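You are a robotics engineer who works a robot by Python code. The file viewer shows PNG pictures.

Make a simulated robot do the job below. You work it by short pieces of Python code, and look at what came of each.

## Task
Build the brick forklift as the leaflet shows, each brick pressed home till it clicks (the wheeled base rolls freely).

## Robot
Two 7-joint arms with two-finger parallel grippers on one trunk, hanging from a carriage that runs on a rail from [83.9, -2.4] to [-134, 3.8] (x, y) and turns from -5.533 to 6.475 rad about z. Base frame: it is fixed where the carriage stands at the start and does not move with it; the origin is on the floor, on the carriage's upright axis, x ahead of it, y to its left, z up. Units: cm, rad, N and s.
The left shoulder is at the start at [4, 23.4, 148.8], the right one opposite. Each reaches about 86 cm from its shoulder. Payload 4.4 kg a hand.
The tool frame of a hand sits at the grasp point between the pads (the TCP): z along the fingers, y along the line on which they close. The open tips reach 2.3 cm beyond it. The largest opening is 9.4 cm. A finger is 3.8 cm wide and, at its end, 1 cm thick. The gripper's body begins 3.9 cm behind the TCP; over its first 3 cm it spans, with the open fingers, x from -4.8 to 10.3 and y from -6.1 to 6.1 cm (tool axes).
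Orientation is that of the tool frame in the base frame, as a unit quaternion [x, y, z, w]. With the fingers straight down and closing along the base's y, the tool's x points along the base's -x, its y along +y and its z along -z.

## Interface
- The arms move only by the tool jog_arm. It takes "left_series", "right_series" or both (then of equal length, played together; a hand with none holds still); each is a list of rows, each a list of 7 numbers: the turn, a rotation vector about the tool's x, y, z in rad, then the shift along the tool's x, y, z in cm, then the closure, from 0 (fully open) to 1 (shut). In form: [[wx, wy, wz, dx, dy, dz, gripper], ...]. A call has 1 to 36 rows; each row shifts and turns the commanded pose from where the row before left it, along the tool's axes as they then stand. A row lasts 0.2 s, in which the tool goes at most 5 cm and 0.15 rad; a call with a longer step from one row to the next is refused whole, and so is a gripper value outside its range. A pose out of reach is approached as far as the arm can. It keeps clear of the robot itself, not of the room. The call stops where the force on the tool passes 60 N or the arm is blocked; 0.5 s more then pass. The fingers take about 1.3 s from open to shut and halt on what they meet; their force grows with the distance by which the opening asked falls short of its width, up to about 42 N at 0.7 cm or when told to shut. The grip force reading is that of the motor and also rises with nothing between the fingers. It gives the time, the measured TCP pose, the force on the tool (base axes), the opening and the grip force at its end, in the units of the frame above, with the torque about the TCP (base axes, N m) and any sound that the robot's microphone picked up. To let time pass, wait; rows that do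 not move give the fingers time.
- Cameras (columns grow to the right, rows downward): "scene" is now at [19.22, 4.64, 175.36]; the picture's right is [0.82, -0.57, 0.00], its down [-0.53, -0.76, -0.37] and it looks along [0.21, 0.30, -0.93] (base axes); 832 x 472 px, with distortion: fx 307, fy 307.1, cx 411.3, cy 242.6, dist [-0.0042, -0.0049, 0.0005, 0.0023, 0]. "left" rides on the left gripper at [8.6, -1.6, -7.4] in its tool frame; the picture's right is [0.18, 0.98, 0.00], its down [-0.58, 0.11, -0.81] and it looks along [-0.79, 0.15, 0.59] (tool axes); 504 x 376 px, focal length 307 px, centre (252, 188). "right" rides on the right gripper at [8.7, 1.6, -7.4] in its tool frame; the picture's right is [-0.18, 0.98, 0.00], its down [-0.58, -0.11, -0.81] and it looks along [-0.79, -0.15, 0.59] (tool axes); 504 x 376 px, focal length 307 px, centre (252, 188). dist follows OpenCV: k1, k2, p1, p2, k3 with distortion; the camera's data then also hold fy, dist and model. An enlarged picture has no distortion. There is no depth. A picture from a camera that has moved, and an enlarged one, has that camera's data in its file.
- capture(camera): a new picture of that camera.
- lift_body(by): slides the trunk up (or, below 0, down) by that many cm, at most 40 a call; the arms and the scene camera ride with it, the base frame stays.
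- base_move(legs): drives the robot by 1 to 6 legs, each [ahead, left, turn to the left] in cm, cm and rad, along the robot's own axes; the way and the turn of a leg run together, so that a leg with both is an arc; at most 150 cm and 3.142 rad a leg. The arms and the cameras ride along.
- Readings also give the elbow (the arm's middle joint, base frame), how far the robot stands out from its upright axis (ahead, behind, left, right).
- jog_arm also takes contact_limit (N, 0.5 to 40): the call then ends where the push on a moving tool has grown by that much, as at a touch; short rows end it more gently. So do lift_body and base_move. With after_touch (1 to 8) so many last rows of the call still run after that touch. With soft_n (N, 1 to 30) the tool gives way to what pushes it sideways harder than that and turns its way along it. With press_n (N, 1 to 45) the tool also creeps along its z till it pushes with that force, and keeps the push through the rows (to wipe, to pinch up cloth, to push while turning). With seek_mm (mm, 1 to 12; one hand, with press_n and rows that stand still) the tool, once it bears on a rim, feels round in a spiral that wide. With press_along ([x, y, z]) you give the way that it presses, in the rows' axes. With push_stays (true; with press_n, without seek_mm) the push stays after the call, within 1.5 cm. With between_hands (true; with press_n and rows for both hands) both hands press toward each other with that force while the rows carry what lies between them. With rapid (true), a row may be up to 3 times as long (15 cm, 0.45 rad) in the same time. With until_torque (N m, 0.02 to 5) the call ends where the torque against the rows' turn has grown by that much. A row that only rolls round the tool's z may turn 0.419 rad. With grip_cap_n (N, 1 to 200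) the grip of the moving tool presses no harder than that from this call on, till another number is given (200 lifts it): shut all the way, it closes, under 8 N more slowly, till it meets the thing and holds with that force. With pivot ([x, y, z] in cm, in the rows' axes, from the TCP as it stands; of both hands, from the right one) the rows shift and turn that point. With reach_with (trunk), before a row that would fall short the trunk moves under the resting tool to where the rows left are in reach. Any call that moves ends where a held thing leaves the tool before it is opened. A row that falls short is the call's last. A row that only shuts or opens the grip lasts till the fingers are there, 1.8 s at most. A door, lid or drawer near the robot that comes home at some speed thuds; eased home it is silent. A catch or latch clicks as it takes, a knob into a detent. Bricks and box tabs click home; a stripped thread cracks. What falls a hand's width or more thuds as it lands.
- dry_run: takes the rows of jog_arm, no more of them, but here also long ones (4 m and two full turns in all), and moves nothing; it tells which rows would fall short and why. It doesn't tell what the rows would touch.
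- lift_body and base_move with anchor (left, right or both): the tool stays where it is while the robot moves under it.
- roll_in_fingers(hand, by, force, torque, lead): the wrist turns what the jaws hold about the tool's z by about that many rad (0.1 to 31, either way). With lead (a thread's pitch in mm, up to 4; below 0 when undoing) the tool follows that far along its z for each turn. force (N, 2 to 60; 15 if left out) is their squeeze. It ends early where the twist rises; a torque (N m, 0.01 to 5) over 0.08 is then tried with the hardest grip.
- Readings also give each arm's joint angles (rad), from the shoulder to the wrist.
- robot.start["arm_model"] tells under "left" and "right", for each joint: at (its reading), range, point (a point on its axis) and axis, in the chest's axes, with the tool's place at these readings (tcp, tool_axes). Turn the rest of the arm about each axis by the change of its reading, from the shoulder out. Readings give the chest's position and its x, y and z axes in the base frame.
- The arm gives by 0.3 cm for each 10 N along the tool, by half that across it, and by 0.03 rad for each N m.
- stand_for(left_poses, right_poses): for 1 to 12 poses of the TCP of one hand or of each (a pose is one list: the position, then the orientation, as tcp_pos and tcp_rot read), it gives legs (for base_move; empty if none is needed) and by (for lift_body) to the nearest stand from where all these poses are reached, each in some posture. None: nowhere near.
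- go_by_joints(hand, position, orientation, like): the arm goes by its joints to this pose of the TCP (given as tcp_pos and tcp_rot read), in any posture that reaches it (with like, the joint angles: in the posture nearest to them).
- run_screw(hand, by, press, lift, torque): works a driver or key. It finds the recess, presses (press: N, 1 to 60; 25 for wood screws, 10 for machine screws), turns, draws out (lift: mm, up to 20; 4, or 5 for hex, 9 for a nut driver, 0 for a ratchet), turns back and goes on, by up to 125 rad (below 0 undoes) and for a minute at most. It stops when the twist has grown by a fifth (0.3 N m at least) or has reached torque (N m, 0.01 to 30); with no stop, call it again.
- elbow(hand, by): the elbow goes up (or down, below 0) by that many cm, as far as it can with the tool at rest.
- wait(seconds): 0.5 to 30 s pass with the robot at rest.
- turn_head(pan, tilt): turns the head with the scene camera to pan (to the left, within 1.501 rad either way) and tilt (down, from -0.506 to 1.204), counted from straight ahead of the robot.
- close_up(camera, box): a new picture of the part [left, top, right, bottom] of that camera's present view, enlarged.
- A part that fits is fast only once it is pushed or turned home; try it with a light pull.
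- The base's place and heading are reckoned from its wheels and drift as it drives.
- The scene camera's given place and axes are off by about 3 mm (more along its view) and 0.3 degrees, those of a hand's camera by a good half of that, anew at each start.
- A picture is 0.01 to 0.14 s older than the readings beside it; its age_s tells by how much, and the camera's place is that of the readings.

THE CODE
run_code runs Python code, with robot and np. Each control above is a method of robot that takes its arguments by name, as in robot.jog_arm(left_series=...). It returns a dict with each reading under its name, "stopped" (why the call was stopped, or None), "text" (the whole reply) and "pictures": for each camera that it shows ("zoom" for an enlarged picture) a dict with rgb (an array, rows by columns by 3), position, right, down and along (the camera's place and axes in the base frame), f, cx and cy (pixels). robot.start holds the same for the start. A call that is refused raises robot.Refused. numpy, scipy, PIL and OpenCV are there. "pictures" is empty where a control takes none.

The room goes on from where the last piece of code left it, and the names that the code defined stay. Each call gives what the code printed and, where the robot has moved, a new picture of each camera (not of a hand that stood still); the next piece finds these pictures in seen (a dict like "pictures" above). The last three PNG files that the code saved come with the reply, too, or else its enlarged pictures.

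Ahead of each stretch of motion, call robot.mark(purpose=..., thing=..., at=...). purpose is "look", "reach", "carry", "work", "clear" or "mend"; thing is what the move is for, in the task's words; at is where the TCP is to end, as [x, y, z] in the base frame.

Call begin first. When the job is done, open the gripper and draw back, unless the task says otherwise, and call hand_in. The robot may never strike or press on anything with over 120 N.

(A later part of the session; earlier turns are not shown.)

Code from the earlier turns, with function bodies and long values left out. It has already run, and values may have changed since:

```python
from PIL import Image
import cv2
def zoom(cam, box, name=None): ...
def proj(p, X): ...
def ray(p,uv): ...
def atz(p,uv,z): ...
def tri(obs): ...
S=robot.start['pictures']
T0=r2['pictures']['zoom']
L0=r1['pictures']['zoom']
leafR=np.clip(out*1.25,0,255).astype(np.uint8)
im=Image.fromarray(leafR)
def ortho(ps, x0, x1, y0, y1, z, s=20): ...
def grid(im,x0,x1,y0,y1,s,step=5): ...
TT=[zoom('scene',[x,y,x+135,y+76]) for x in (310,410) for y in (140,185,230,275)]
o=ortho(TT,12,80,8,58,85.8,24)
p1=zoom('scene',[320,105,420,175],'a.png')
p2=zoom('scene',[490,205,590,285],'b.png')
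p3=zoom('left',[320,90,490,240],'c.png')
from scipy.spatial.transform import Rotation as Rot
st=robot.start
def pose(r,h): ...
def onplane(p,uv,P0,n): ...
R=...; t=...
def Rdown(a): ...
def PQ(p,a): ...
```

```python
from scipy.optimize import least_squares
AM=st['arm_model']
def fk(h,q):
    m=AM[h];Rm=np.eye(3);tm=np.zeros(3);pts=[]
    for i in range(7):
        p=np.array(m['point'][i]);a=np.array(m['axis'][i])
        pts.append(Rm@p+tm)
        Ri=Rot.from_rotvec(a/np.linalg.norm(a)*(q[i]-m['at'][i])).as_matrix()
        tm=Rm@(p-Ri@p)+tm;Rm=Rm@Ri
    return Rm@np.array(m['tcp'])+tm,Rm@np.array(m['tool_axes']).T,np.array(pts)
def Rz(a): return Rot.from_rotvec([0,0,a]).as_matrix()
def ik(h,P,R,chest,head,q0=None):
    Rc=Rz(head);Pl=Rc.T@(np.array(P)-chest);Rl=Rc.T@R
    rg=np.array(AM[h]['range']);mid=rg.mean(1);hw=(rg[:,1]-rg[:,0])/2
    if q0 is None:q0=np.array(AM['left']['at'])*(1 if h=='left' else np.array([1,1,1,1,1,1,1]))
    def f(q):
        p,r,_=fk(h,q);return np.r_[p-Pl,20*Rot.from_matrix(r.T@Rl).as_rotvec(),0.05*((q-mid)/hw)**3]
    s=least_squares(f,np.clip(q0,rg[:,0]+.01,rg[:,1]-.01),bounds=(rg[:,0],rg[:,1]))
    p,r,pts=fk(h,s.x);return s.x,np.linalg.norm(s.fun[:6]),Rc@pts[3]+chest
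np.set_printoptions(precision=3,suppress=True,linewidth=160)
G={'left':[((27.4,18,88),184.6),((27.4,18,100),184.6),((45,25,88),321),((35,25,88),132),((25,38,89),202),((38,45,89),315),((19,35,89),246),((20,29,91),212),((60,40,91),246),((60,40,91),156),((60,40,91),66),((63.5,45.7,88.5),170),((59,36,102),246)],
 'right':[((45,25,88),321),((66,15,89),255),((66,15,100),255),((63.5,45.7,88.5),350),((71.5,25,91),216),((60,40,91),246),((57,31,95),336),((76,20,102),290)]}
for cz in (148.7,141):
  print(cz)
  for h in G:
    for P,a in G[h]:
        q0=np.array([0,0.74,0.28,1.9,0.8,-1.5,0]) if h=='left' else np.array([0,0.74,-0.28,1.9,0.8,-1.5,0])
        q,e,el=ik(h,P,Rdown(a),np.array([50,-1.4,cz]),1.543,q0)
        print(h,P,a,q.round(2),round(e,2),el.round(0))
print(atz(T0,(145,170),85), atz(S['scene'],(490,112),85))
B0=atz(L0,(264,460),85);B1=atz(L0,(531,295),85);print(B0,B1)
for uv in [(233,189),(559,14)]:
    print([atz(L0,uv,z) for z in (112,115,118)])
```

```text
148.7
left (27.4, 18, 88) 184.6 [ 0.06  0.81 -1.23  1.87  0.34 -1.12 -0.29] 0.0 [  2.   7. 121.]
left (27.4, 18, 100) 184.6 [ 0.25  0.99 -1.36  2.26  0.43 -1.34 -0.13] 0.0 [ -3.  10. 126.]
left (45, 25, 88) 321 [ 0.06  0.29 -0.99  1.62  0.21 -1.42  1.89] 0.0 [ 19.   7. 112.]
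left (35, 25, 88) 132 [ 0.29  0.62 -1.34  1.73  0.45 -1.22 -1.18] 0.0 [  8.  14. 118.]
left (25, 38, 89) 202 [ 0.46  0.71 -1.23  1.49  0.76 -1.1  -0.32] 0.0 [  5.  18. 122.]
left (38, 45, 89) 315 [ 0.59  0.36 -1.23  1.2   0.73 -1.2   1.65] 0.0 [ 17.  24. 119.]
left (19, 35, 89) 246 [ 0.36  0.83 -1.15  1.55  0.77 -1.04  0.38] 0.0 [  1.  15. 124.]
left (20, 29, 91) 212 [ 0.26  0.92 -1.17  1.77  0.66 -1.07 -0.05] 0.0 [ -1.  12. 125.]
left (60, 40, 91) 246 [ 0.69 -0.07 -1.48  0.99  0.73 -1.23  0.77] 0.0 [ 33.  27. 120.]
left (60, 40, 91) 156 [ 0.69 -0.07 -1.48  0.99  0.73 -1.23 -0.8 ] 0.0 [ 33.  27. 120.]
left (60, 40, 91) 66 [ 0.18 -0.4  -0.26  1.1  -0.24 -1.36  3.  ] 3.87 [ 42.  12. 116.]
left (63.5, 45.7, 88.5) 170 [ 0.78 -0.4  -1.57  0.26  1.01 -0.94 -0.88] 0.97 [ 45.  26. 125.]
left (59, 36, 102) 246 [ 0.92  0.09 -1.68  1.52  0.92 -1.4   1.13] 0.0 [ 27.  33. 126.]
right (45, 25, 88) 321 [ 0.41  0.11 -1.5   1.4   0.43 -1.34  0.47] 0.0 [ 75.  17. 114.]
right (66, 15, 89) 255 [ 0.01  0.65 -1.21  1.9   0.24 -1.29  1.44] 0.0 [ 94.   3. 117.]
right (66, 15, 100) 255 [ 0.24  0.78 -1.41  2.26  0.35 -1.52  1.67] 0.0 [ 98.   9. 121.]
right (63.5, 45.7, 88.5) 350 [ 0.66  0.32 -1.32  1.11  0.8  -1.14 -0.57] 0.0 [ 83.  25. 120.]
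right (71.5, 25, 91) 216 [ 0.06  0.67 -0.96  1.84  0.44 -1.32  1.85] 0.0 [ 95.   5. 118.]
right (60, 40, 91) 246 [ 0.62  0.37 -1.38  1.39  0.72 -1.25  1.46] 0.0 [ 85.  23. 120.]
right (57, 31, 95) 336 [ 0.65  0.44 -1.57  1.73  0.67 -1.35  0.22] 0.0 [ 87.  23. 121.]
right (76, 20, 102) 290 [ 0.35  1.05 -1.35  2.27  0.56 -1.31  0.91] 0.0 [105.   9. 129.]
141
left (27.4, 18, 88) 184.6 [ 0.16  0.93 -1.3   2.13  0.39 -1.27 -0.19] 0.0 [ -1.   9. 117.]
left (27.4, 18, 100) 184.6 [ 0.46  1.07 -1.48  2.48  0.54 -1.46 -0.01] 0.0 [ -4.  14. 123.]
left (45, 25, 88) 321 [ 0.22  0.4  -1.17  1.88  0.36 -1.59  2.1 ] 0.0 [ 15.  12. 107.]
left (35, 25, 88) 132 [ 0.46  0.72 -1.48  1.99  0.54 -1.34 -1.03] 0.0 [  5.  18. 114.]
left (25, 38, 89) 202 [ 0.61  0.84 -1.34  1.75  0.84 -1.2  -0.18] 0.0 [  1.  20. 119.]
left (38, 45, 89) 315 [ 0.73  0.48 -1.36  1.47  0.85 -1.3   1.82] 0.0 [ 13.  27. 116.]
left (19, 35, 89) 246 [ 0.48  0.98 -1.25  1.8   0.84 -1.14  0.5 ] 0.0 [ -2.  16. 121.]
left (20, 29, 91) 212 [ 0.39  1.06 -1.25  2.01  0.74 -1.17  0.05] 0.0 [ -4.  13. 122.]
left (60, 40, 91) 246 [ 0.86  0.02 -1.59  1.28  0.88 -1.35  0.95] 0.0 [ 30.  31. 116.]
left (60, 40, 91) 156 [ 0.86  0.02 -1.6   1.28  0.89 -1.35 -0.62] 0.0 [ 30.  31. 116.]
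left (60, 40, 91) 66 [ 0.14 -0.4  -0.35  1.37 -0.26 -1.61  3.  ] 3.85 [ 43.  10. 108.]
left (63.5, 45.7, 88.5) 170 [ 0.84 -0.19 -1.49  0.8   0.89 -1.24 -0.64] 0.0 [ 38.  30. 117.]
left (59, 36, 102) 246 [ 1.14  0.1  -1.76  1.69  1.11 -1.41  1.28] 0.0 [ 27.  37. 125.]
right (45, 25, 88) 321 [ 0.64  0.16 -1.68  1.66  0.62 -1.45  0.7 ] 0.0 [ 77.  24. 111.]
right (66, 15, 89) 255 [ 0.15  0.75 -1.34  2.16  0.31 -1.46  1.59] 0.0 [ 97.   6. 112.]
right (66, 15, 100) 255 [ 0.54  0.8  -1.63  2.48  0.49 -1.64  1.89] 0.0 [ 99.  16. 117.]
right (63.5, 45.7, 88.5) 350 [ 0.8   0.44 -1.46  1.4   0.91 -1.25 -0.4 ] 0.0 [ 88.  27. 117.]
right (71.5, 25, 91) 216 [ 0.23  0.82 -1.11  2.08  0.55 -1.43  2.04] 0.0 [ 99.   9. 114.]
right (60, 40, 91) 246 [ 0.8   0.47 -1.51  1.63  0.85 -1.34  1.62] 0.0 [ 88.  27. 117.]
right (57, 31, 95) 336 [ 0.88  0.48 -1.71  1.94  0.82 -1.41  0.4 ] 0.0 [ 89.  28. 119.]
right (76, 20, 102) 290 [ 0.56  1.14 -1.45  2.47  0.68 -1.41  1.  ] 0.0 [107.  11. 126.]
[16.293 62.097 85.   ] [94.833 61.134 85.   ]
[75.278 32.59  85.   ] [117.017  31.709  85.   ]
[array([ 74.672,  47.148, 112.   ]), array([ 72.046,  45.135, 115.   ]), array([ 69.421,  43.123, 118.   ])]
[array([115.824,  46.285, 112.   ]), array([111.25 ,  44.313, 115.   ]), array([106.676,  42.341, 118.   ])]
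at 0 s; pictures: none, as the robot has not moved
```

```python
from scipy.spatial.transform import Slerp
from scipy.ndimage import gaussian_filter1d
LAST={'r':st}
GR={'left':0.0,'right':0.0}
def upd(r):
    if 'left_tcp_pos' in r: LAST['r']=r
    return r
def cur(h): return pose(LAST['r'],h)
def g_of(w): return float(np.clip(1-w/9.4,0,1))
def plan(h,wps,v=4.0,w=0.125,n=None,blend=2.0,acc=2.0,start=None):
    """wps: list of (pos,R,grip or None). returns rows along a rounded, eased path"""
    p0,R0=start if start is not None else cur(h)
    P=[np.array(p0,float)];Rs=[R0];Gs=[GR[h]]
    for p,R,g in wps:
        P.append(np.array(p,float));Rs.append(Rs[-1] if R is None else R);Gs.append(Gs[-1] if g is None else g)
    rot=Rot.from_matrix(np.array(Rs))
    c=[0]
    for i in range(1,len(P)):
        c.append(c[-1]+max(np.linalg.norm(P[i]-P[i-1])/v,(rot[i-1].inv()*rot[i]).magnitude()/w,1e-3))
    c=np.array(c);T=c[-1]
    ds=0.02;s=np.linspace(0,T,max(int(T/ds),10)+1);ds=s[1]
    X=np.stack([np.interp(s,c,np.array(P)[:,k]) for k in range(3)],1)
    if len(P)>2 and blend>0:
        sg=blend/v/ds/2;m=min(int(4*sg)+1,len(X)-1)
        Xe=np.vstack([2*X[0]-X[m:0:-1],X,2*X[-1]-X[-2:-m-2:-1]])
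        X=gaussian_filter1d(Xe,sg,axis=0,mode='nearest')[m:m+len(s)];X[0]=P[0];X[-1]=P[-1]
    N=n or int(np.ceil(T+min(acc,1+T)))
    tt=np.linspace(0,1,2001);a=min(0.5,acc/N)
    vel=np.minimum(1,np.minimum(tt,1-tt)/a);u=np.cumsum(vel);u=(u-u[0])/(u[-1]-u[0])
    sk=np.clip(np.interp(np.arange(N+1)/N,tt,u)*T,0,T)
    Pk=np.stack([np.interp(sk,s,X[:,k]) for k in range(3)],1);Rk=Slerp(c,rot)(sk).as_matrix();Gk=np.interp(sk,c,Gs)
    rows=[]
    for k in range(N):
        rows.append([*map(float,Rot.from_matrix(Rk[k].T@Rk[k+1]).as_rotvec()),*map(float,Rk[k].T@(Pk[k+1]-Pk[k])),float(Gk[k+1])])
    return rows
def show(r,hs=('left','right')):
    print('t',r.get('clock'),'stopped:',r.get('stopped'))
    for h in hs:
        p,R=pose(r,h)
        print(h,p,'yaw %.2f'%(np.degrees(np.arctan2(R[1,0],R[0,0]))%360),'z',R[:,2],'F',r[h+'_wrist_force'],'T',r[h+'_torque'],'open',r[h+'_opening'],'gf',r[h+'_grasp_force'])
    known=('left_','right_','clock','trunk','robot x','stands','chest','head','at ')
    for l in r['text'].split('\n'):
        if not l.startswith(known): print('  >>',l)
def jog(d,**kw):
    a={h+'_series':rows for h,rows in d.items()}
    r=upd(robot.jog_arm(**a,**kw))
    for h,rows in d.items(): GR[h]=rows[-1][6]
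    show(r,tuple(d));return r
def move(h,wps,kw={},**pk): return jog({h:plan(h,wps,**pk)},**kw)
def move2(wl,wr,kw={},**pk):
    n=max(len(plan('left',wl,**pk)),len(plan('right',wr,**pk)))
    return jog({'left':plan('left',wl,n=n,**pk),'right':plan('right',wr,n=n,**pk)},**kw)
wl=[((20.0,29.6,103),Rdown(105),g_of(3.2))];wr=[((20.5,-24.5,103),Rdown(200),g_of(3.2))]
n=max(len(plan('left',wl)),len(plan('right',wr)))
print(n,robot.dry_run(left_series=plan('left',wl,n=n),right_series=plan('right',wr,n=n))['text'])
robot.mark(purpose='reach',thing='grey 1x8 plates',at=[20.0,29.6,103])
r=move2(wl,wr)
print(r['text'])
```

```text
14 every row is in reach
t 3.7 stopped: None
left [ 20.13  29.53 102.91] yaw 105.21 z [ 0.001  0.002 -1.   ] F [0.3, -0.3, -0.2] T [0.0, 0.0, -0.01] open 3.64 gf 0.1
right [ 20.68 -24.34 103.08] yaw 200.15 z [ 0.004  0.001 -1.   ] F [-0.4, 0.3, 0.0] T [0.0, -0.04, -0.03] open 3.6 gf 0.1
  >> left joints allow a turn about the tool's z of: [2.967, -3.142]
  >> right joints allow a turn about the tool's z of: [3.491, -4.538]
clock: 3.7
left_tcp_pos: [20.13, 29.53, 102.91]
left_tcp_rot: [0.607, 0.794, 0.001, 0.0]
left_wrist_force: [0.3, -0.3, -0.2]
left_torque: [0.0, 0.0, -0.01]
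left_opening: 3.64
left_grasp_force: 0.1
left_joint angles: [-0.412, 0.89, -0.431, 2.313, 0.499, -1.471, -0.497]
left_elbow: [-3.12, 51.68, 124.95]
right_tcp_pos: [20.68, -24.34, 103.08]
right_tcp_rot: [-0.175, 0.985, 0.0, 0.002]
right_wrist_force: [-0.4, 0.3, 0.0]
right_torque: [0.0, -0.04, -0.03]
right_opening: 3.6
right_grasp_force: 0.1
right_joint angles: [0.419, 1.052, -1.461, 2.321, 0.525, -1.332, 1.023]
right_elbow: [13.13, -54.48, 129.79]
left joints allow a turn about the tool's z of: [2.967, -3.142]
right joints allow a turn about the tool's z of: [3.491, -4.538]
trunk travel left (down, up): [-62.5, 14.5]
robot x, y, heading: [0.09, -0.3, -0.003]
stands out: [25.7, 11.2, 60.0, 61.2]
chest position: [-0.06, 0.05, 148.76]
chest axes: [[1.0, 0.0, 0.0], [0.0, 1.0, 0.0], [0.0, 0.0, 1.0]]
head pan, tilt: [0.965, 1.192]
at 4 s; pictures: scene, right, left
```

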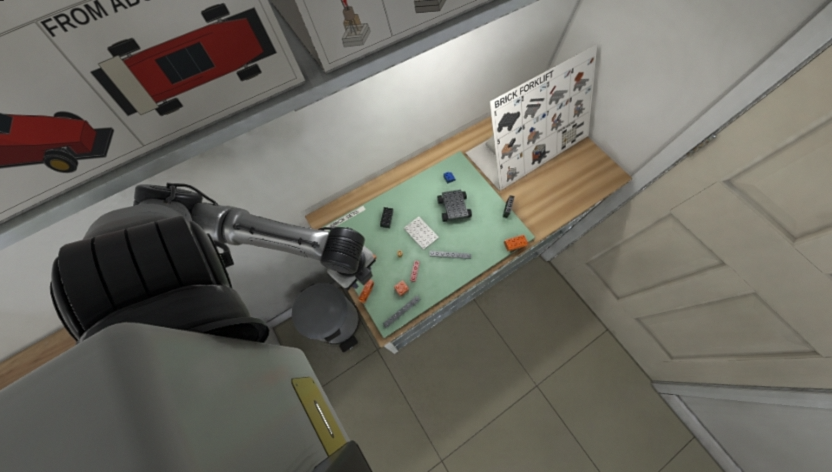

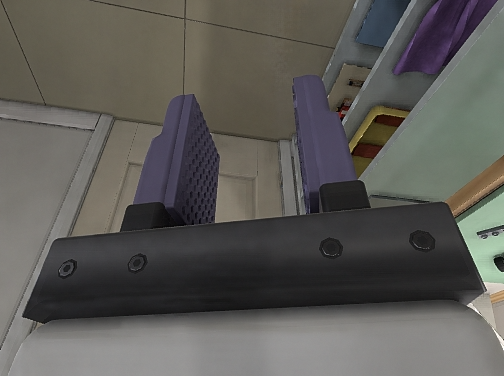

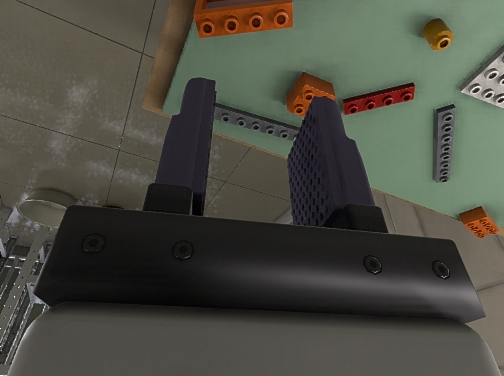

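```python
TT0=[zoom('scene',[x,y,x+135,y+76]) for x in (310,410) for y in (140,185,230,275)]
zw=zoom('left',[185,0,305,60],'zw.png')
robot.mark(purpose='reach',thing='grey 1x8 plates',at=[21,19.5,103])
hd=1.543+0.003
d=np.array([50.0,-1.2]);leg=[d[0]*np.cos(1.543)+d[1]*np.sin(1.543),-d[0]*np.sin(1.543)+d[1]*np.cos(1.543),0]
r=upd(robot.base_move(legs=[[0,0,hd],[float(leg[0]),float(leg[1]),0]]));print(r['text'])
if r['stopped'] is None:
    robot.mark(purpose='look',thing='bricks on the mat',at=r['left_tcp_pos'])
    r=upd(robot.turn_head(pan=0,tilt=1.204));show(r)
```

```text
clock: 10.6
left_tcp_pos: [21.75, 20.68, 103.12]
left_tcp_rot: [-0.1, 0.995, 0.001, -0.001]
left_wrist_force: [0.3, -0.1, 0.4]
left_torque: [0.01, 0.03, -0.01]
left_opening: 3.23
left_grasp_force: 0.0
left_joint angles: [-0.41, 0.89, -0.431, 2.311, 0.501, -1.471, -0.499]
left_elbow: [-1.73, -0.99, 125.12]
right_tcp_pos: [75.59, 17.52, 103.03]
right_tcp_rot: [0.8, -0.6, -0.001, -0.001]
right_wrist_force: [-0.3, -1.0, 0.5]
right_torque: [0.0, 0.0, 0.02]
right_opening: 3.24
right_grasp_force: 0.1
right_joint angles: [0.419, 1.054, -1.461, 2.323, 0.525, -1.332, 1.023]
right_elbow: [105.07, 8.15, 129.52]
trunk travel left (down, up): [-62.5, 14.5]
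robot x, y, heading: [50.24, -1.38, 1.506]
stands out: [25.7, 11.2, 60.0, 61.3]
chest position: [50.02, -1.5, 148.8]
chest axes: [[0.0657, 0.9978, -0.0002], [-0.9978, 0.0657, -0.0001], [0.0, 0.0002, 1.0]]
head pan, tilt: [0.965, 1.192]
t 12.2 stopped: None
left [ 21.78  20.69 103.13] yaw 191.48 z [-0.002  0.002 -1.   ] F [0.3, 0.3, 0.2] T [-0.02, 0.03, 0.01] open 3.23 gf 0.2
right [ 75.63  17.55 103.03] yaw 286.26 z [-0.     0.003 -1.   ] F [-0.4, -0.4, -1.0] T [0.0, -0.04, -0.01] open 3.24 gf 0.2
at 12 s; pictures: scene, right, left, zw.png
```

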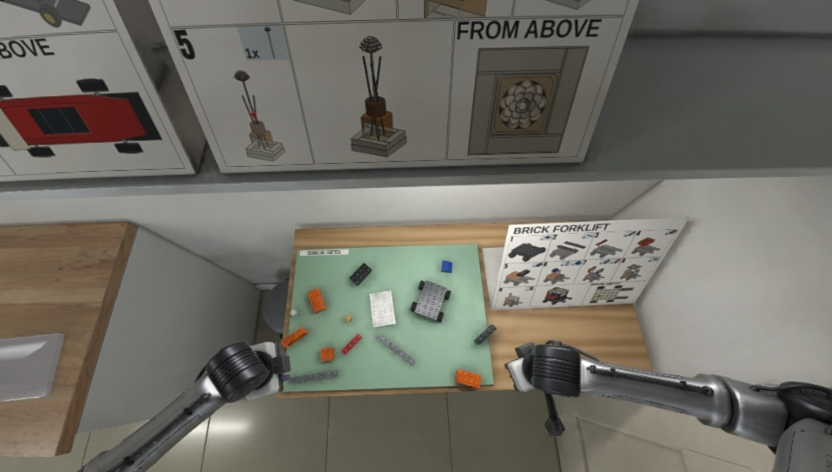

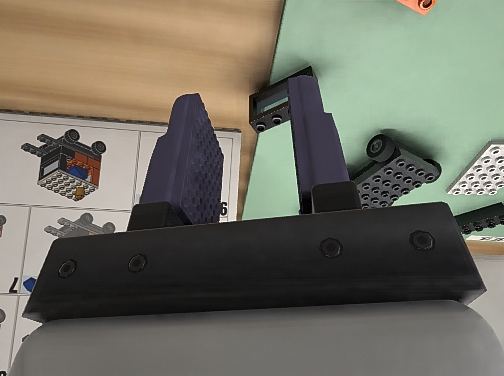

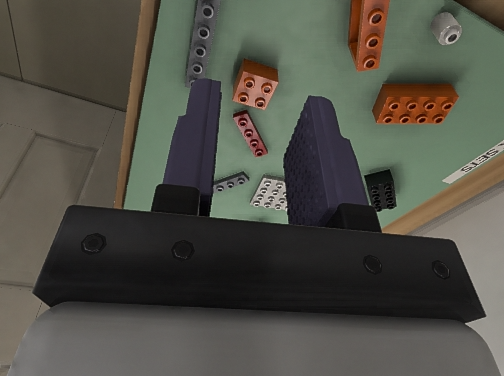

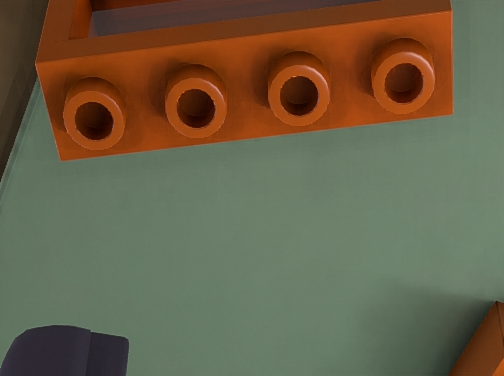

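```python
print({k:v for k,v in seen['scene'].items() if k!='rgb'})
def scene_tiles(): return [zoom('scene',[x,y,x+135,y+76]) for x in (275,380) for y in (240,285,330)]
TT=scene_tiles()
o=ortho(TT,12,80,8,58,86.7,24)
Image.fromarray(grid(o,12,80,8,58,24)).save('c.png')
p=zoom('scene',[495,250,630,315],'a.png')
p=zoom('scene',[385,268,475,332],'b.png')
```

```text
{'position': array([ 51.38,  20.08, 175.33]), 'right': array([ 0.998, -0.063,  0.   ]), 'down': array([-0.059, -0.931, -0.361]), 'along': array([ 0.023,  0.36 , -0.932]), 'f': 307.0, 'cx': 411.3, 'cy': 242.6, 'fy': 307.1, 'dist': array([-0.004, -0.005,  0.001,  0.002,  0.   ]), 'model': 'radial', 'age_s': 0.119}
at 12 s; pictures: c.png, a.png, b.png
```

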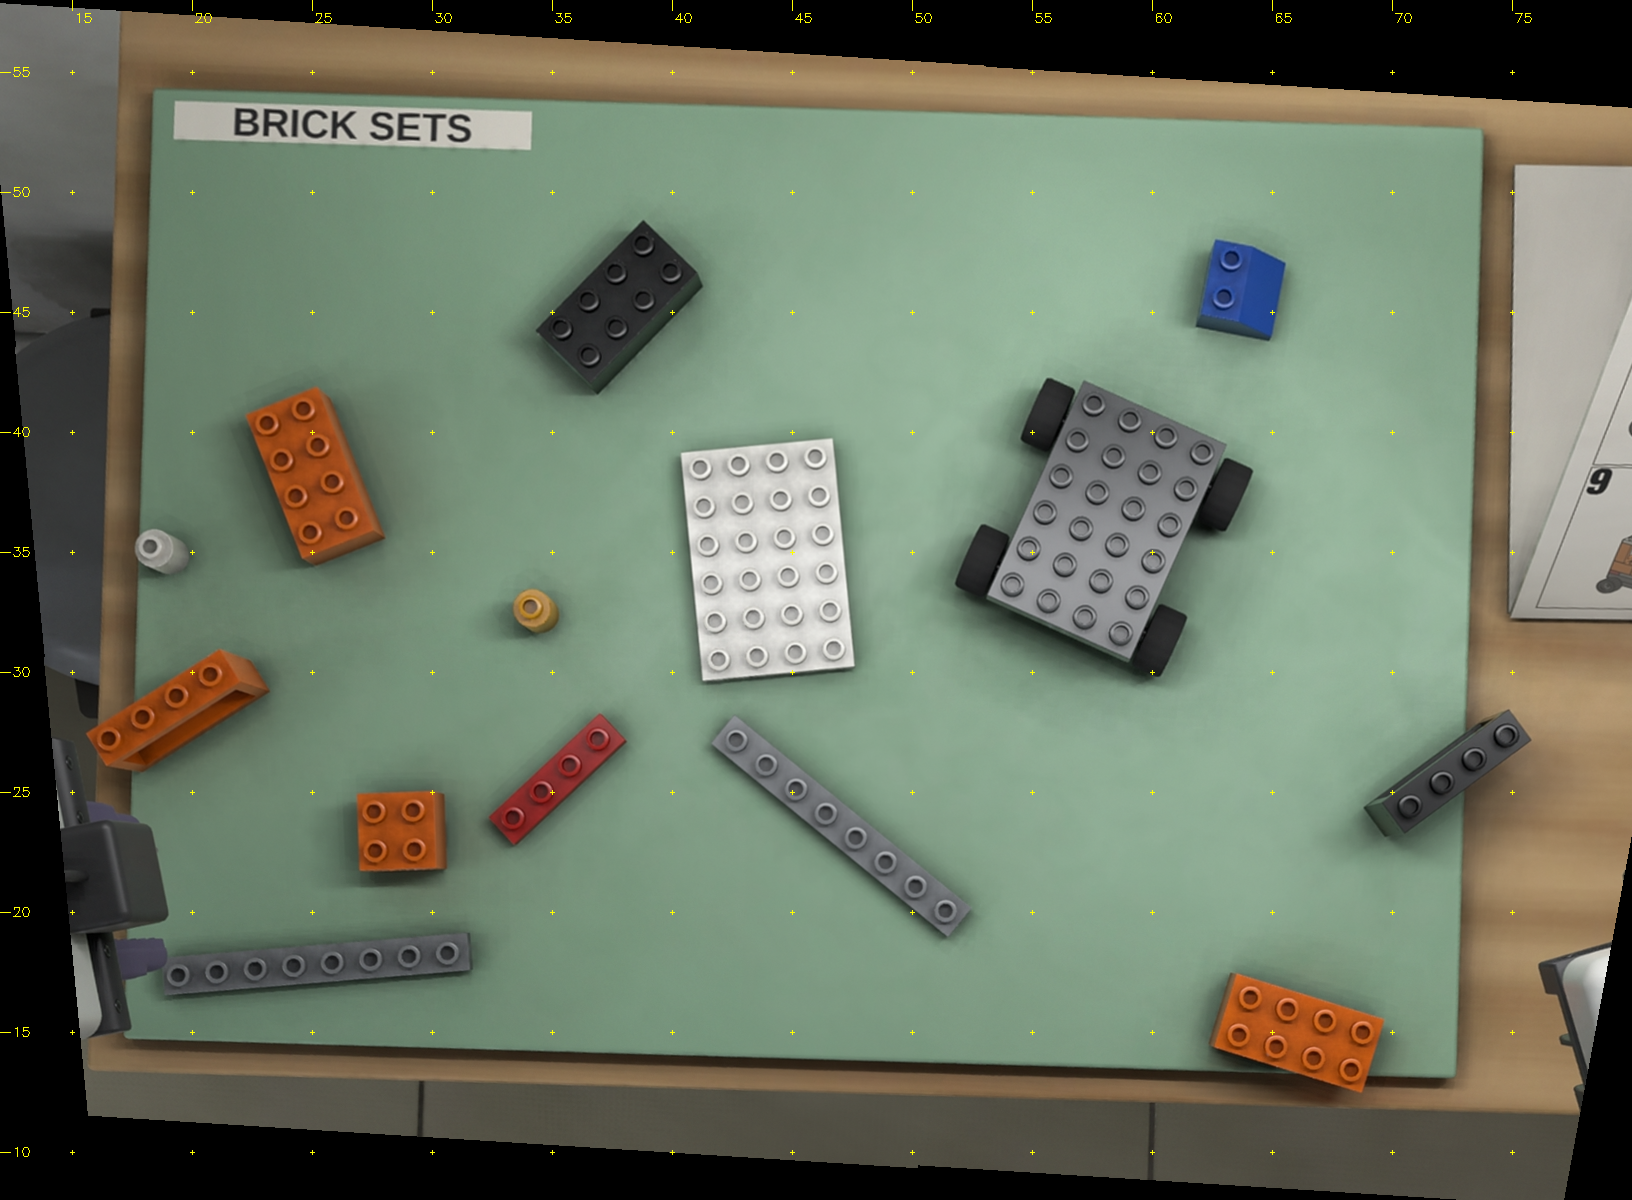

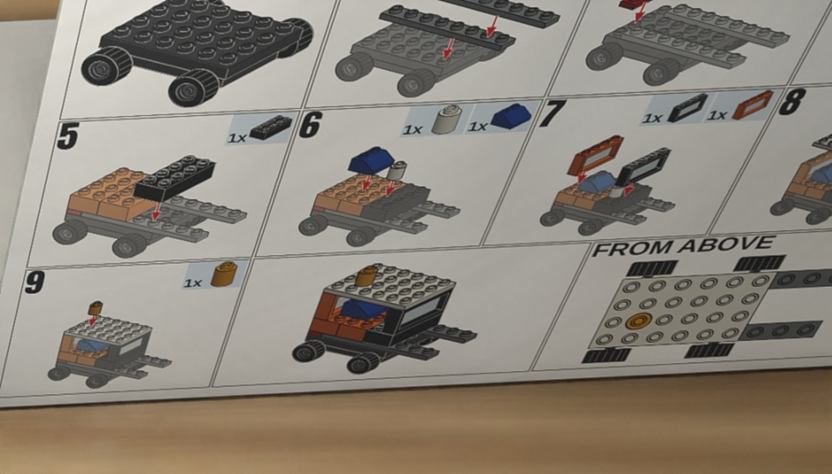

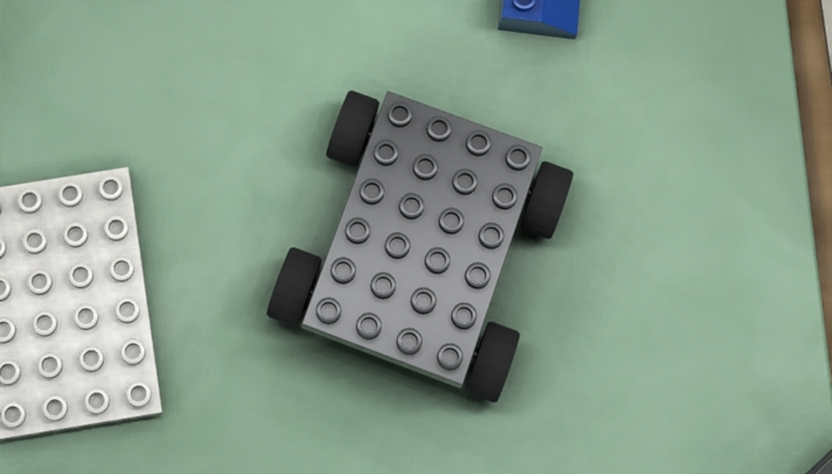

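```python
def camtool(p,h,r=None):
    t,R=pose(r or LAST['r'],h);return (p['position']-t)@R,np.array([p['right']@R,p['down']@R,p['along']@R])
for h in ('left','right'):
    print(h,*camtool(seen[h],h),sep='\n')
    print(camtool(S[h],h,st)[0])
zA=zoom('left',[170,0,320,112],'a.png')
zB=zoom('left',[340,0,504,130],'b.png')
zC=zoom('right',[335,115,470,215],'c.png')
zD=zoom('right',[235,55,345,140],'d.png')
for p in (zA,zB,zC,zD):print(p['f'],p['cx'],p['cy'],p['position'])
```

```text
left
[ 8.569 -1.818 -7.319]
[[ 0.185  0.983 -0.005]
 [-0.58   0.105 -0.808]
 [-0.793  0.152  0.59 ]]
[ 8.416 -1.767 -7.47 ]
right
[ 8.724  1.621 -7.565]
[[-0.185  0.983  0.001]
 [-0.58  -0.108 -0.807]
 [-0.794 -0.15   0.59 ]]
[ 8.79  1.55 -7.49]
1030.2 275.5 631.1 [ 13.76  17.19 110.46]
887.6 -224.9 543.8 [ 13.76  17.19 110.46]
1145.7 -309.9 273.9 [ 76.52   8.7  110.57]
1357.5 83.9 588.3 [ 76.52   8.7  110.57]
at 12 s; pictures: b.png, c.png, d.png
```

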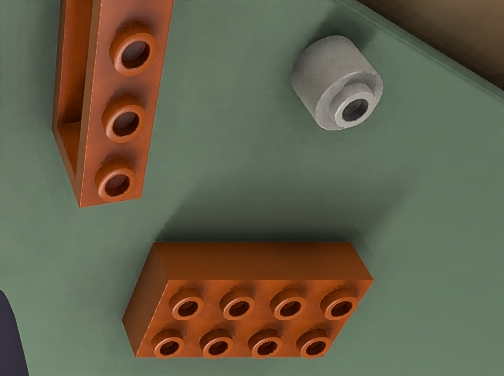

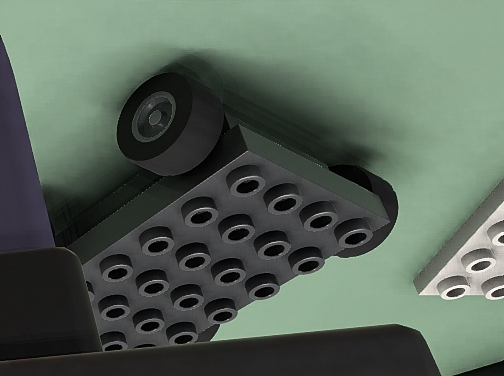

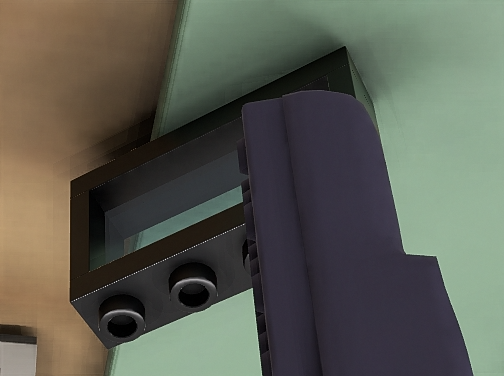

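```python
open('vis.py','w').write('''
import numpy as np, cv2
from scipy.spatial.transform import Rotation as Rot
from scipy.optimize import least_squares
from scipy.ndimage import map_coordinates
from PIL import Image
PIT=1.6; DIM=dict(ro=0.47,ri=0.30,hs=0.40,gap=0.02)
def pj(p,X):
    d=X-p['position'];z=d@p['along']
    return np.stack([p['cx']+p['f']*(d@p['right'])/z,p['cy']+p['f']*(d@p['down'])/z],-1)
def RZ(deg): return Rot.from_rotvec([0,0,np.radians(deg)]).as_matrix()
def circ(c,r,n=20):
    a=np.arange(n)*2*np.pi/n
    return np.array(c)+r*np.stack([np.cos(a),np.sin(a),0*a],1),np.stack([-np.sin(a),np.cos(a),0*a],1)
def seg(a,b,step=0.2):
    a=np.array(a,float);b=np.array(b,float);L=np.linalg.norm(b-a);n=max(2,int(L/step))
    s=(np.arange(n)+.5)/n
    return a+s[:,None]*(b-a),np.tile((b-a)/L,(n,1))
class Part:
    # origin: bottom centre; x along nx
    def __init__(s,nx,ny,h,kind='box',at=(0,0,0)):
        s.nx,s.ny,s.h,s.kind,s.at=nx,ny,h,kind,np.array(at,float)
    def moved(s,at): return Part(s.nx,s.ny,s.h,s.kind,at)
    def studs(s):
        L=[((i-(s.nx-1)/2)*PIT,(j-(s.ny-1)/2)*PIT,s.h) for i in range(s.nx) for j in range(s.ny)]
        if s.kind=='slope': L=[l for l in L if l[0]<0]
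        return np.array(L)+s.at
    def boxes(s):
        a=s.nx*PIT/2-DIM['gap'];b=s.ny*PIT/2-DIM['gap']
        if s.kind=='round': return [(s.at+(-.55,-.55,0),s.at+(.55,.55,s.h))]
        if s.kind=='slope': return [(s.at+(-a,-b,0),s.at+(0,b,s.h)),(s.at+(0,-b,0),s.at+(a/2,b,s.h/2))]
        return [(s.at+(-a,-b,0),s.at+(a,b,s.h))]
    def feats(s,cam):
        F=[]
        for c in s.studs():
            t=c+(0,0,DIM['hs'])
            F.append(circ(t,DIM['ro'])+(0,));F.append(circ(t,DIM['ri'],16)+(1,))
            P,T=circ(c,DIM['ro']);k=((P-c)@(cam-c))/DIM['ro']/np.linalg.norm((cam-c)[:2])>0.4
            if np.linalg.norm((cam-c)[:2])>0.35*abs((cam-c)[2]): F.append((P[k],T[k],2))
        a=s.nx*PIT/2-DIM['gap'];b=s.ny*PIT/2-DIM['gap'];h=s.h;o=s.at
        if s.kind=='round':
            F.append(circ(o+(0,0,h),a,32)+(3,))
            P,T=circ(o,a,32);k=((P-o)@(cam-o))>0;F.append((P[k],T[k],4))
            d=(cam-o)[:2];L=np.linalg.norm(d);an=np.arctan2(d[1],d[0]);da=np.arccos(min(1,a/L))
            for q in (an+da,an-da):
                e=o+(a*np.cos(q),a*np.sin(q),0);F.append(seg(e,e+(0,0,h),0.1)+(5,))
        else:
            a2=0 if s.kind=='slope' else a
            C=[(-a,-b),(a2,-b),(a2,b),(-a,b)];Cb=[(-a,-b),(a,-b),(a,b),(-a,b)]
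            for i in range(4):
                F.append(seg(o+(*C[i],h),o+(*C[(i+1)%4],h))+(3,))
                F.append(seg(o+(*Cb[i],0),o+(*Cb[(i+1)%4],0))+(4,))
                if not(s.kind=='slope' and i in (1,2)): F.append(seg(o+(*C[i],0),o+(*C[i],h))+(5,))
        return F
def hit(cam,P,lo,hi,eps=0.03):
    d=cam-P;d=np.where(abs(d)<1e-9,1e-9,d)
    t1=(lo+eps-P)/d;t2=(hi-eps-P)/d
    tn=np.minimum(t1,t2).max(1);tf=np.maximum(t1,t2).min(1)
    return (tf>np.maximum(tn,0))&(tn<1)
def samples(parts,t,R,p,occ=(),kinds=None):
    cam=(p['position']-t)@R;F=[f for q in parts for f in q.feats(cam) if kinds is None or f[2] in kinds]
    P=np.vstack([f[0] for f in F]);T=np.vstack([f[1] for f in F]);K=np.concatenate([np.full(len(f[0]),f[2]) for f in F])
    ok=np.ones(len(P),bool)
    for q in parts:
        for lo,hi in q.boxes(): ok&=~hit(cam,P,lo,hi,0.01)
        for c in q.studs():
            ok&=~(hit(cam,P,c+(-.42,-.42,0),c+(.42,.42,DIM['hs']),0.0)&(np.linalg.norm((P-c)[:,:2],axis=1)>0.5))
    W=P@R.T+t
    for (to,Ro,lo,hi) in list(occ)+list(p.get('occ',[])):
        ok&=~hit((p['position']-to)@Ro,(W-to)@Ro,np.array(lo),np.array(hi),0)
    uv=pj(p,W);h,w=p['rgb'].shape[:2]
    ok&=(uv[:,0]>4)&(uv[:,0]<w-5)&(uv[:,1]>4)&(uv[:,1]<h-5)&((W-p['position'])@p['along']>1)
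    return P[ok],T[ok],K[ok]
def grads(p,sg):
    key='g%.1f'%sg
    if key not in p:
        im=np.sqrt(p['rgb'].astype(np.float32)+4)*16;im=cv2.GaussianBlur(im,(0,0),sg)
        p[key]=(cv2.Sobel(im,cv2.CV_32F,1,0,ksize=3)/8*sg,cv2.Sobel(im,cv2.CV_32F,0,1,ksize=3)/8*sg)
    return p[key]
def gsamp(p,sg,uv,n):
    gx,gy=grads(p,sg);u=uv[...,0].astype(np.float32);v=uv[...,1].astype(np.float32)
    a=cv2.remap(gx,u,v,cv2.INTER_LINEAR);b=cv2.remap(gy,u,v,cv2.INTER_LINEAR)
    return np.linalg.norm(a*n[...,0:1]+b*n[...,1:2],axis=-1)
def normals(p,W,TW):
    uv=pj(p,W);d=pj(p,W+1e-3*TW)-uv;d/=np.linalg.norm(d,axis=1)[:,None]+1e-12
    return uv,np.stack([-d[:,1],d[:,0]],1)
def coarse(parts,t,R,ps,occ=(),rng=0.6,yaws=(0,),step=0.06,kinds=None,dzs=(0,)):
    g=np.arange(-rng,rng+1e-6,step);D=np.array([(a,b,c) for a in g for b in g for c in dzs]);best=(-1,)
    for y in yaws:
        R2=RZ(y)@R;sc=np.zeros(len(D));N=0
        for p in ps:
            P,T,K=samples(parts,t,R2,p,occ,kinds)
            if len(P)<5: continue
            if len(P)>500: k=np.random.RandomState(0).choice(len(P),500,replace=False);P,T=P[k],T[k]
            W=P@R2.T+t;uv,n=normals(p,W,T@R2.T);ppc=p['f']/np.mean((W-p['position'])@p['along'])
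            sg=round(max(1,ppc*step*0.45),1)
            G=gsamp(p,sg,pj(p,W[None]+D[:,None]),n[None]);sc+=np.sqrt(G).sum(1);N+=len(P)
        sc/=max(N,1);k=sc.argmax()
        if sc[k]>best[0]: best=(sc[k],t+D[k],R2)
    return best[1],best[2]
def match(parts,t,R,p,L,occ=(),kinds=None):
    P,T,K=samples(parts,t,R,p,occ,kinds)
    if len(P)<5: return None
    W=P@R.T+t;uv,n=normals(p,W,T@R.T);ppc=p['f']/((W-p['position'])@p['along'])
    Lp=np.maximum(L*ppc,1.8);s=np.linspace(-1,1,21);off=Lp[:,None]*s[None]
    G=gsamp(p,1.0,uv[:,None]+off[...,None]*n[:,None],n[:,None])
    k=(G*np.exp(-0.5*(s/0.9)**2)).argmax(1);ok=(k>0)&(k<20);k=np.clip(k,1,19);i=np.arange(len(P))
    a,b,c=G[i,k-1],G[i,k],G[i,k+1];den=a-2*b+c;ok&=(den<0)&(b>1.5)
    sub=np.clip(0.5*(a-c)/np.where(den<0,den,-1),-1,1);d=off[i,k]+sub*Lp*0.1
    w=np.sqrt(np.minimum(b,10)/10)
    return dict(P=P[ok],n=n[ok],uv=(uv+d[:,None]*n)[ok],w=w[ok],K=K[ok],ppc=ppc[ok],p=p,N=len(P))
def resid(m,t,R,p=None): return ((pj(p or m['p'],m['P']@R.T+t)-m['uv'])*m['n']).sum(1)/m['ppc']
def fit(parts,t,R,ps,dof='xyzc',occ=(),Ls=(0.12,0.08,0.06,0.05,0.04,0.04),kinds=None,verbose=True):
    idx=['xyzabc'.index(c) for c in dof];t=np.array(t,float)
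    def ap(x):
        v=np.zeros(6);v[idx]=x;return t+v[:3],Rot.from_rotvec(v[3:]).as_matrix()@R
    for L in Ls:
        M=[m for m in (match(parts,t,R,p,L,occ,kinds) for p in ps) if m is not None and len(m['P'])]
        s=least_squares(lambda x:np.concatenate([resid(m,*ap(x))*m['w'] for m in M]),np.zeros(len(idx)),loss='cauchy',f_scale=L/4)
        t,R=ap(s.x)
    e=np.concatenate([resid(m,t,R) for m in M])
    if verbose: print('fit',t.round(3),'yaw %.2f'%(np.degrees(np.arctan2(R[1,0],R[0,0]))%360),'up',R[:,2].round(4),'n %d/%d'%(len(e),sum(m['N'] for m in M)),'mad %.4f'%np.median(abs(e)))
    return t,R,M
def overlay(p,items,name=None,k=2,occ=()):
    im=cv2.resize(np.clip((p['rgb']/255.)**0.75*255,0,255).astype(np.uint8),None,fx=k,fy=k,interpolation=cv2.INTER_CUBIC)
    cols=[(0,255,255),(255,255,0),(255,0,255),(0,255,0)]
    for j,(parts,t,R) in enumerate(items):
        P,T,K=samples(parts,t,R,p,occ)
        for u in pj(p,P@R.T+t): cv2.circle(im,(int((u[0]*k+(k-1)/2)*16),int((u[1]*k+(k-1)/2)*16)),18,cols[j%4],-1,cv2.LINE_AA,4)
    if name: Image.fromarray(im).save(name)
    return im
''')
import importlib,sys
sys.path.insert(0,'.')
import vis;importlib.reload(vis)
from vis import Part,RZ,fit,coarse,overlay,samples,DIM
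# orange 2x4 #1 (x across, y along) and window, in left camera
o1=[Part(2,4,1.92)]
c=atz(seen['scene'],proj(seen['scene'],np.array([24.75,38.35,86.7])),88.0);print(c)
t0=c-(0,0,2.32)
tS,RS=coarse(o1,t0,RZ(202),TT,rng=0.5,yaws=(-2,0,2));tS,RS,_=fit(o1,tS,RS,TT,'xyc')
t1,R1=coarse(o1,tS,RS,[zB],rng=0.9,yaws=(0,));t1,R1,M=fit(o1,t1,R1,[zB],'xyzc')
for k in range(6): 
    e=vis.resid(M[0],t1,R1)[M[0]['K']==k];print(k,len(e),np.median(e))
overlay(zB,[(o1,t1,R1)],'a.png')
```

```text
[25.143 38.085 88.   ]
fit [25.145 38.14  85.68 ] yaw 201.52 up [0. 0. 1.] n 924/990 mad 0.0087
fit [25.402 38.614 85.887] yaw 201.85 up [0. 0. 1.] n 461/512 mad 0.0098
0 135 0.0041792636270444085
1 124 0.005343661342791675
2 55 -0.005941388931744817
3 74 -0.0006321084196333159
4 46 0.0065554272798419595
5 27 0.0004466685886526287
at 12 s; pictures: a.png
```

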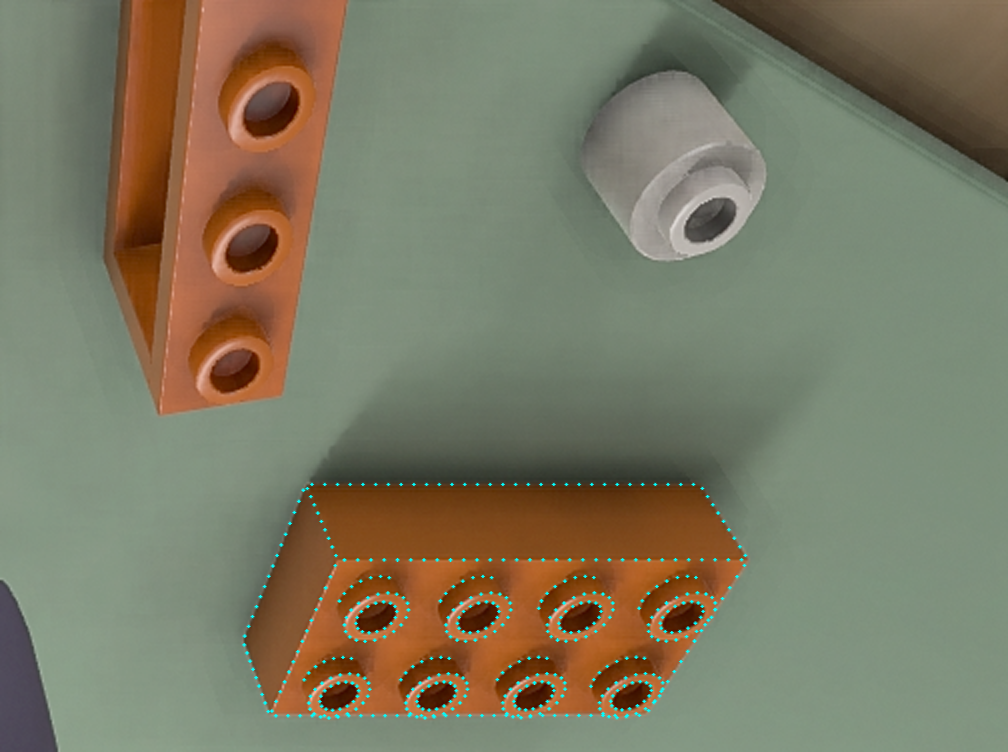

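```python
win=[Part(1,4,3.84)]
# window in the early close picture
c=atz(zw,(248,98),89.9);print(c)
tw,Rw=coarse(win,c-(0,0,4.24),RZ(122),[zw],rng=0.4,yaws=(-4,-2,0,2,4),kinds=(0,1),dzs=(-.3,0,.3))
for hs in (0.36,0.40,0.44,0.48):
    DIM['hs']=hs
    a,b,M=fit(win,tw,Rw,[zw],'xyzc',kinds=(0,1,2,3))
    print(hs,[round(np.median(vis.resid(M[0],a,b)[M[0]['K']==k]),4) for k in range(4)])
    a2,b2,M=fit(o1,t1,R1,[zB],'xyzc')
    print(hs,[round(np.median(vis.resid(M[0],a2,b2)[M[0]['K']==k]),4) for k in range(6)])
DIM['hs']=0.40
a,b,M=fit(win,tw,Rw,[zw],'xyzc',kinds=(0,1,2,3))
overlay(zw,[(win,a,b)],'a.png')
```

```text
[20.256 28.403 89.9  ]
fit [20.197 28.49  86.018] yaw 122.54 up [0. 0. 1.] n 239/248 mad 0.0105
0.36 [np.float64(0.0008), np.float64(0.0081), np.float64(-0.014), np.float64(0.0118)]
fit [25.369 38.555 85.98 ] yaw 201.86 up [0. 0. 1.] n 452/512 mad 0.0113
0.36 [np.float64(0.0062), np.float64(0.0068), np.float64(-0.019), np.float64(0.0034), np.float64(-0.0027), np.float64(-0.003)]
fit [20.21  28.463 85.93 ] yaw 122.56 up [0. 0. 1.] n 239/248 mad 0.0073
0.4 [np.float64(0.0035), np.float64(0.0076), np.float64(-0.0061), np.float64(0.0075)]
fit [25.403 38.615 85.886] yaw 201.85 up [0. 0. 1.] n 458/512 mad 0.0100
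0.4 [np.float64(0.0041), np.float64(0.0049), np.float64(-0.0062), np.float64(0.0004), np.float64(0.0064), np.float64(0.0016)]
fit [20.212 28.458 85.891] yaw 122.59 up [0. 0. 1.] n 235/248 mad 0.0062
0.44 [np.float64(0.0018), np.float64(0.0063), np.float64(0.0042), np.float64(0.0074)]
fit [25.417 38.641 85.832] yaw 201.89 up [0. 0. 1.] n 432/488 mad 0.0102
0.44 [np.float64(0.0032), np.float64(0.0062), np.float64(0.0103), np.float64(0.0014), np.float64(0.012), np.float64(0.0026)]
fit [20.209 28.467 85.887] yaw 122.55 up [0. 0. 1.] n 243/248 mad 0.0081
0.48 [np.float64(0.0003), np.float64(0.0078), np.float64(0.0118), np.float64(-0.0)]
fit [25.448 38.698 85.74 ] yaw 202.03 up [0. 0. 1.] n 437/487 mad 0.0132
0.48 [np.float64(0.0031), np.float64(0.0053), np.float64(0.0242), np.float64(0.0105), np.float64(0.0153), np.float64(0.0038)]
fit [20.21  28.463 85.93 ] yaw 122.56 up [0. 0. 1.] n 239/248 mad 0.0073
at 12 s; pictures: a.png
```

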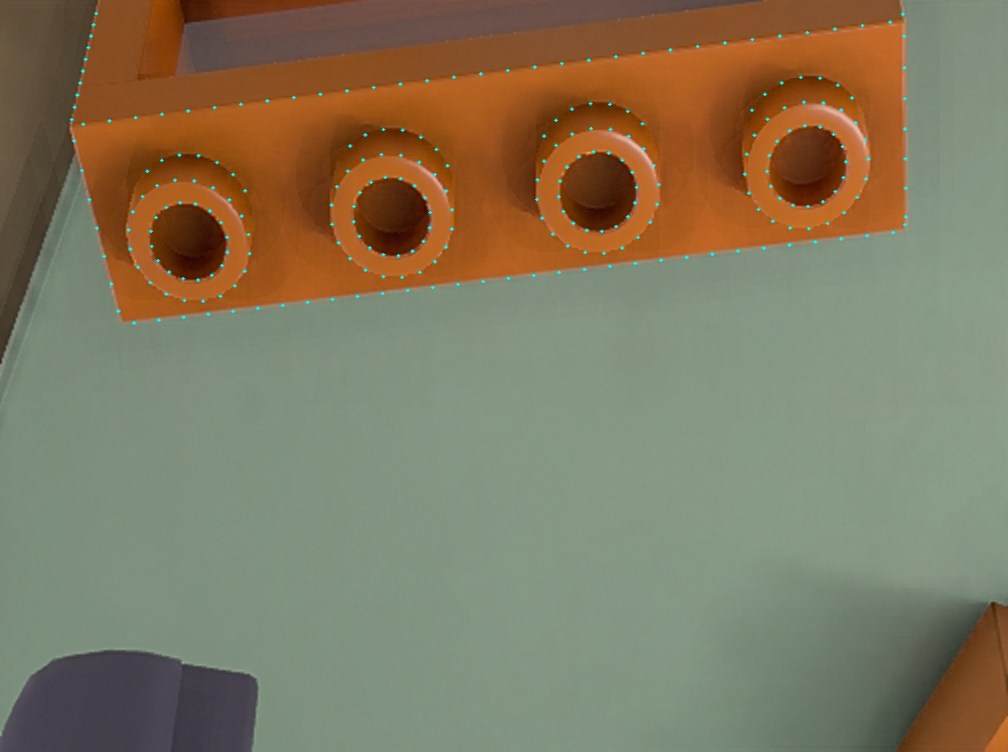

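```python
DIM['hs']=0.42
ZM=85.85
PARTS={'greyA':(Part(8,1,0.64),(25.05,17.85),184.6),'greyB':(Part(8,1,0.64),(47.0,23.6),321),'red':(Part(1,4,0.64),(35.15,25.6),133),
 'or1':(Part(2,4,1.92),(24.75,38.35),202),'or2':(Part(2,4,1.92),(66.15,14.95),253),'black':(Part(2,4,1.92),(37.65,45.5),316),
 'white':(Part(1,1,1.92,'round'),(18.25,35.2),200),'amber':(Part(1,1,1.92,'round'),(34.05,32.75),246),'slope':(Part(2,2,1.92,'slope'),(63.9,46.3),350),
 'owin':(Part(1,4,3.84),(18.65,28.6),302),'bwin':(Part(1,4,3.84),(72.75,25.9),306),'roof':(Part(6,4,0.64),(44.45,34.75),275.5),'spare':(Part(2,2,1.92),(28.4,23.4),181)}
W={}
sc=seen['scene']
for k,(q,xy,yaw) in PARTS.items():
    c=atz(sc,proj(sc,np.array([*xy,86.7])),ZM+q.h+0.42);c[2]=ZM
    dof='xy' if q.kind=='round' else 'xyc'
    a,b=coarse([q],c,RZ(yaw),TT,rng=0.3,yaws=(0,) if q.kind=='round' else (-2,0,2));print(k,end=' ');a,b,_=fit([q],a,b,TT,dof);W[k]=(a,b)
BASE=Part(6,4,1.28,at=(0,0,-1.28))
c=atz(sc,proj(sc,np.array([58.1,36.4,86.7])),89.6);c[2]=89.2
a,b=coarse([BASE],c,RZ(246),TT,rng=0.3,yaws=(-2,0,2),kinds=(0,1,3));a,b,_=fit([BASE],a,b,TT,'xyzc',kinds=(0,1,3))
a,b=coarse([BASE],a,b,[zC],rng=0.8,kinds=(0,1,2,3),dzs=(-.6,-.3,0,.3,.6));a,b,_=fit([BASE],a,b,[zC],'xyzc',kinds=(0,1,2,3));W['base']=(a,b)
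overlay(zC,[([BASE],a,b)],'a.png')
for k in ('greyA','spare'):
    q=PARTS[k][0];a,b=coarse([q],W[k][0]+(0.25,0.45,0),W[k][1],[zA],rng=0.4);a,b,_=fit([q],a,b,[zA],'xyzc');W[k+'_L']=(a,b)
overlay(zA,[([PARTS[k][0]],*W[k+'_L']) for k in ('greyA','spare')],'b.png')
```

```text
greyA fit [25.081 17.847 85.85 ] yaw 184.70 up [0. 0. 1.] n 543/580 mad 0.0093
greyB fit [47.021 23.619 85.85 ] yaw 320.81 up [0. 0. 1.] n 1852/1887 mad 0.0111
red fit [35.139 25.588 85.85 ] yaw 133.15 up [0. 0. 1.] n 501/534 mad 0.0116
or1 fit [25.199 38.103 85.85 ] yaw 201.52 up [0. 0. 1.] n 917/990 mad 0.0085
or2 fit [65.933 15.034 85.85 ] yaw 252.77 up [0. 0. 1.] n 399/420 mad 0.0094
black fit [37.841 45.147 85.85 ] yaw 315.65 up [0. 0. 1.] n 421/466 mad 0.0149
white fit [18.788 34.987 85.85 ] yaw 200.00 up [0. 0. 1.] n 230/251 mad 0.0134
amber fit [34.35  32.533 85.85 ] yaw 246.00 up [0. 0. 1.] n 131/138 mad 0.0103
slope fit [63.735 45.867 85.85 ] yaw 348.75 up [0. 0. 1.] n 154/182 mad 0.0118
owin fit [19.877 28.256 85.85 ] yaw 302.26 up [0. 0. 1.] n 586/646 mad 0.0119
bwin fit [71.969 25.67  85.85 ] yaw 306.16 up [0. 0. 1.] n 498/539 mad 0.0156
roof fit [43.95  34.756 85.85 ] yaw 275.60 up [0. 0. 1.] n 2548/2933 mad 0.0132
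spare fit [28.778 23.357 85.85 ] yaw 181.81 up [0. 0. 1.] n 476/524 mad 0.0104
fit [57.876 35.854 88.884] yaw 245.90 up [0. 0. 1.] n 1785/1910 mad 0.0240
fit [57.957 36.359 89.164] yaw 245.70 up [0. 0. 1.] n 919/1154 mad 0.0107
fit [25.39  18.328 85.877] yaw 185.00 up [0. 0. 1.] n 252/301 mad 0.0078
fit [29.139 23.881 85.771] yaw 182.28 up [0. 0. 1.] n 280/290 mad 0.0075
at 12 s; pictures: a.png, b.png
```

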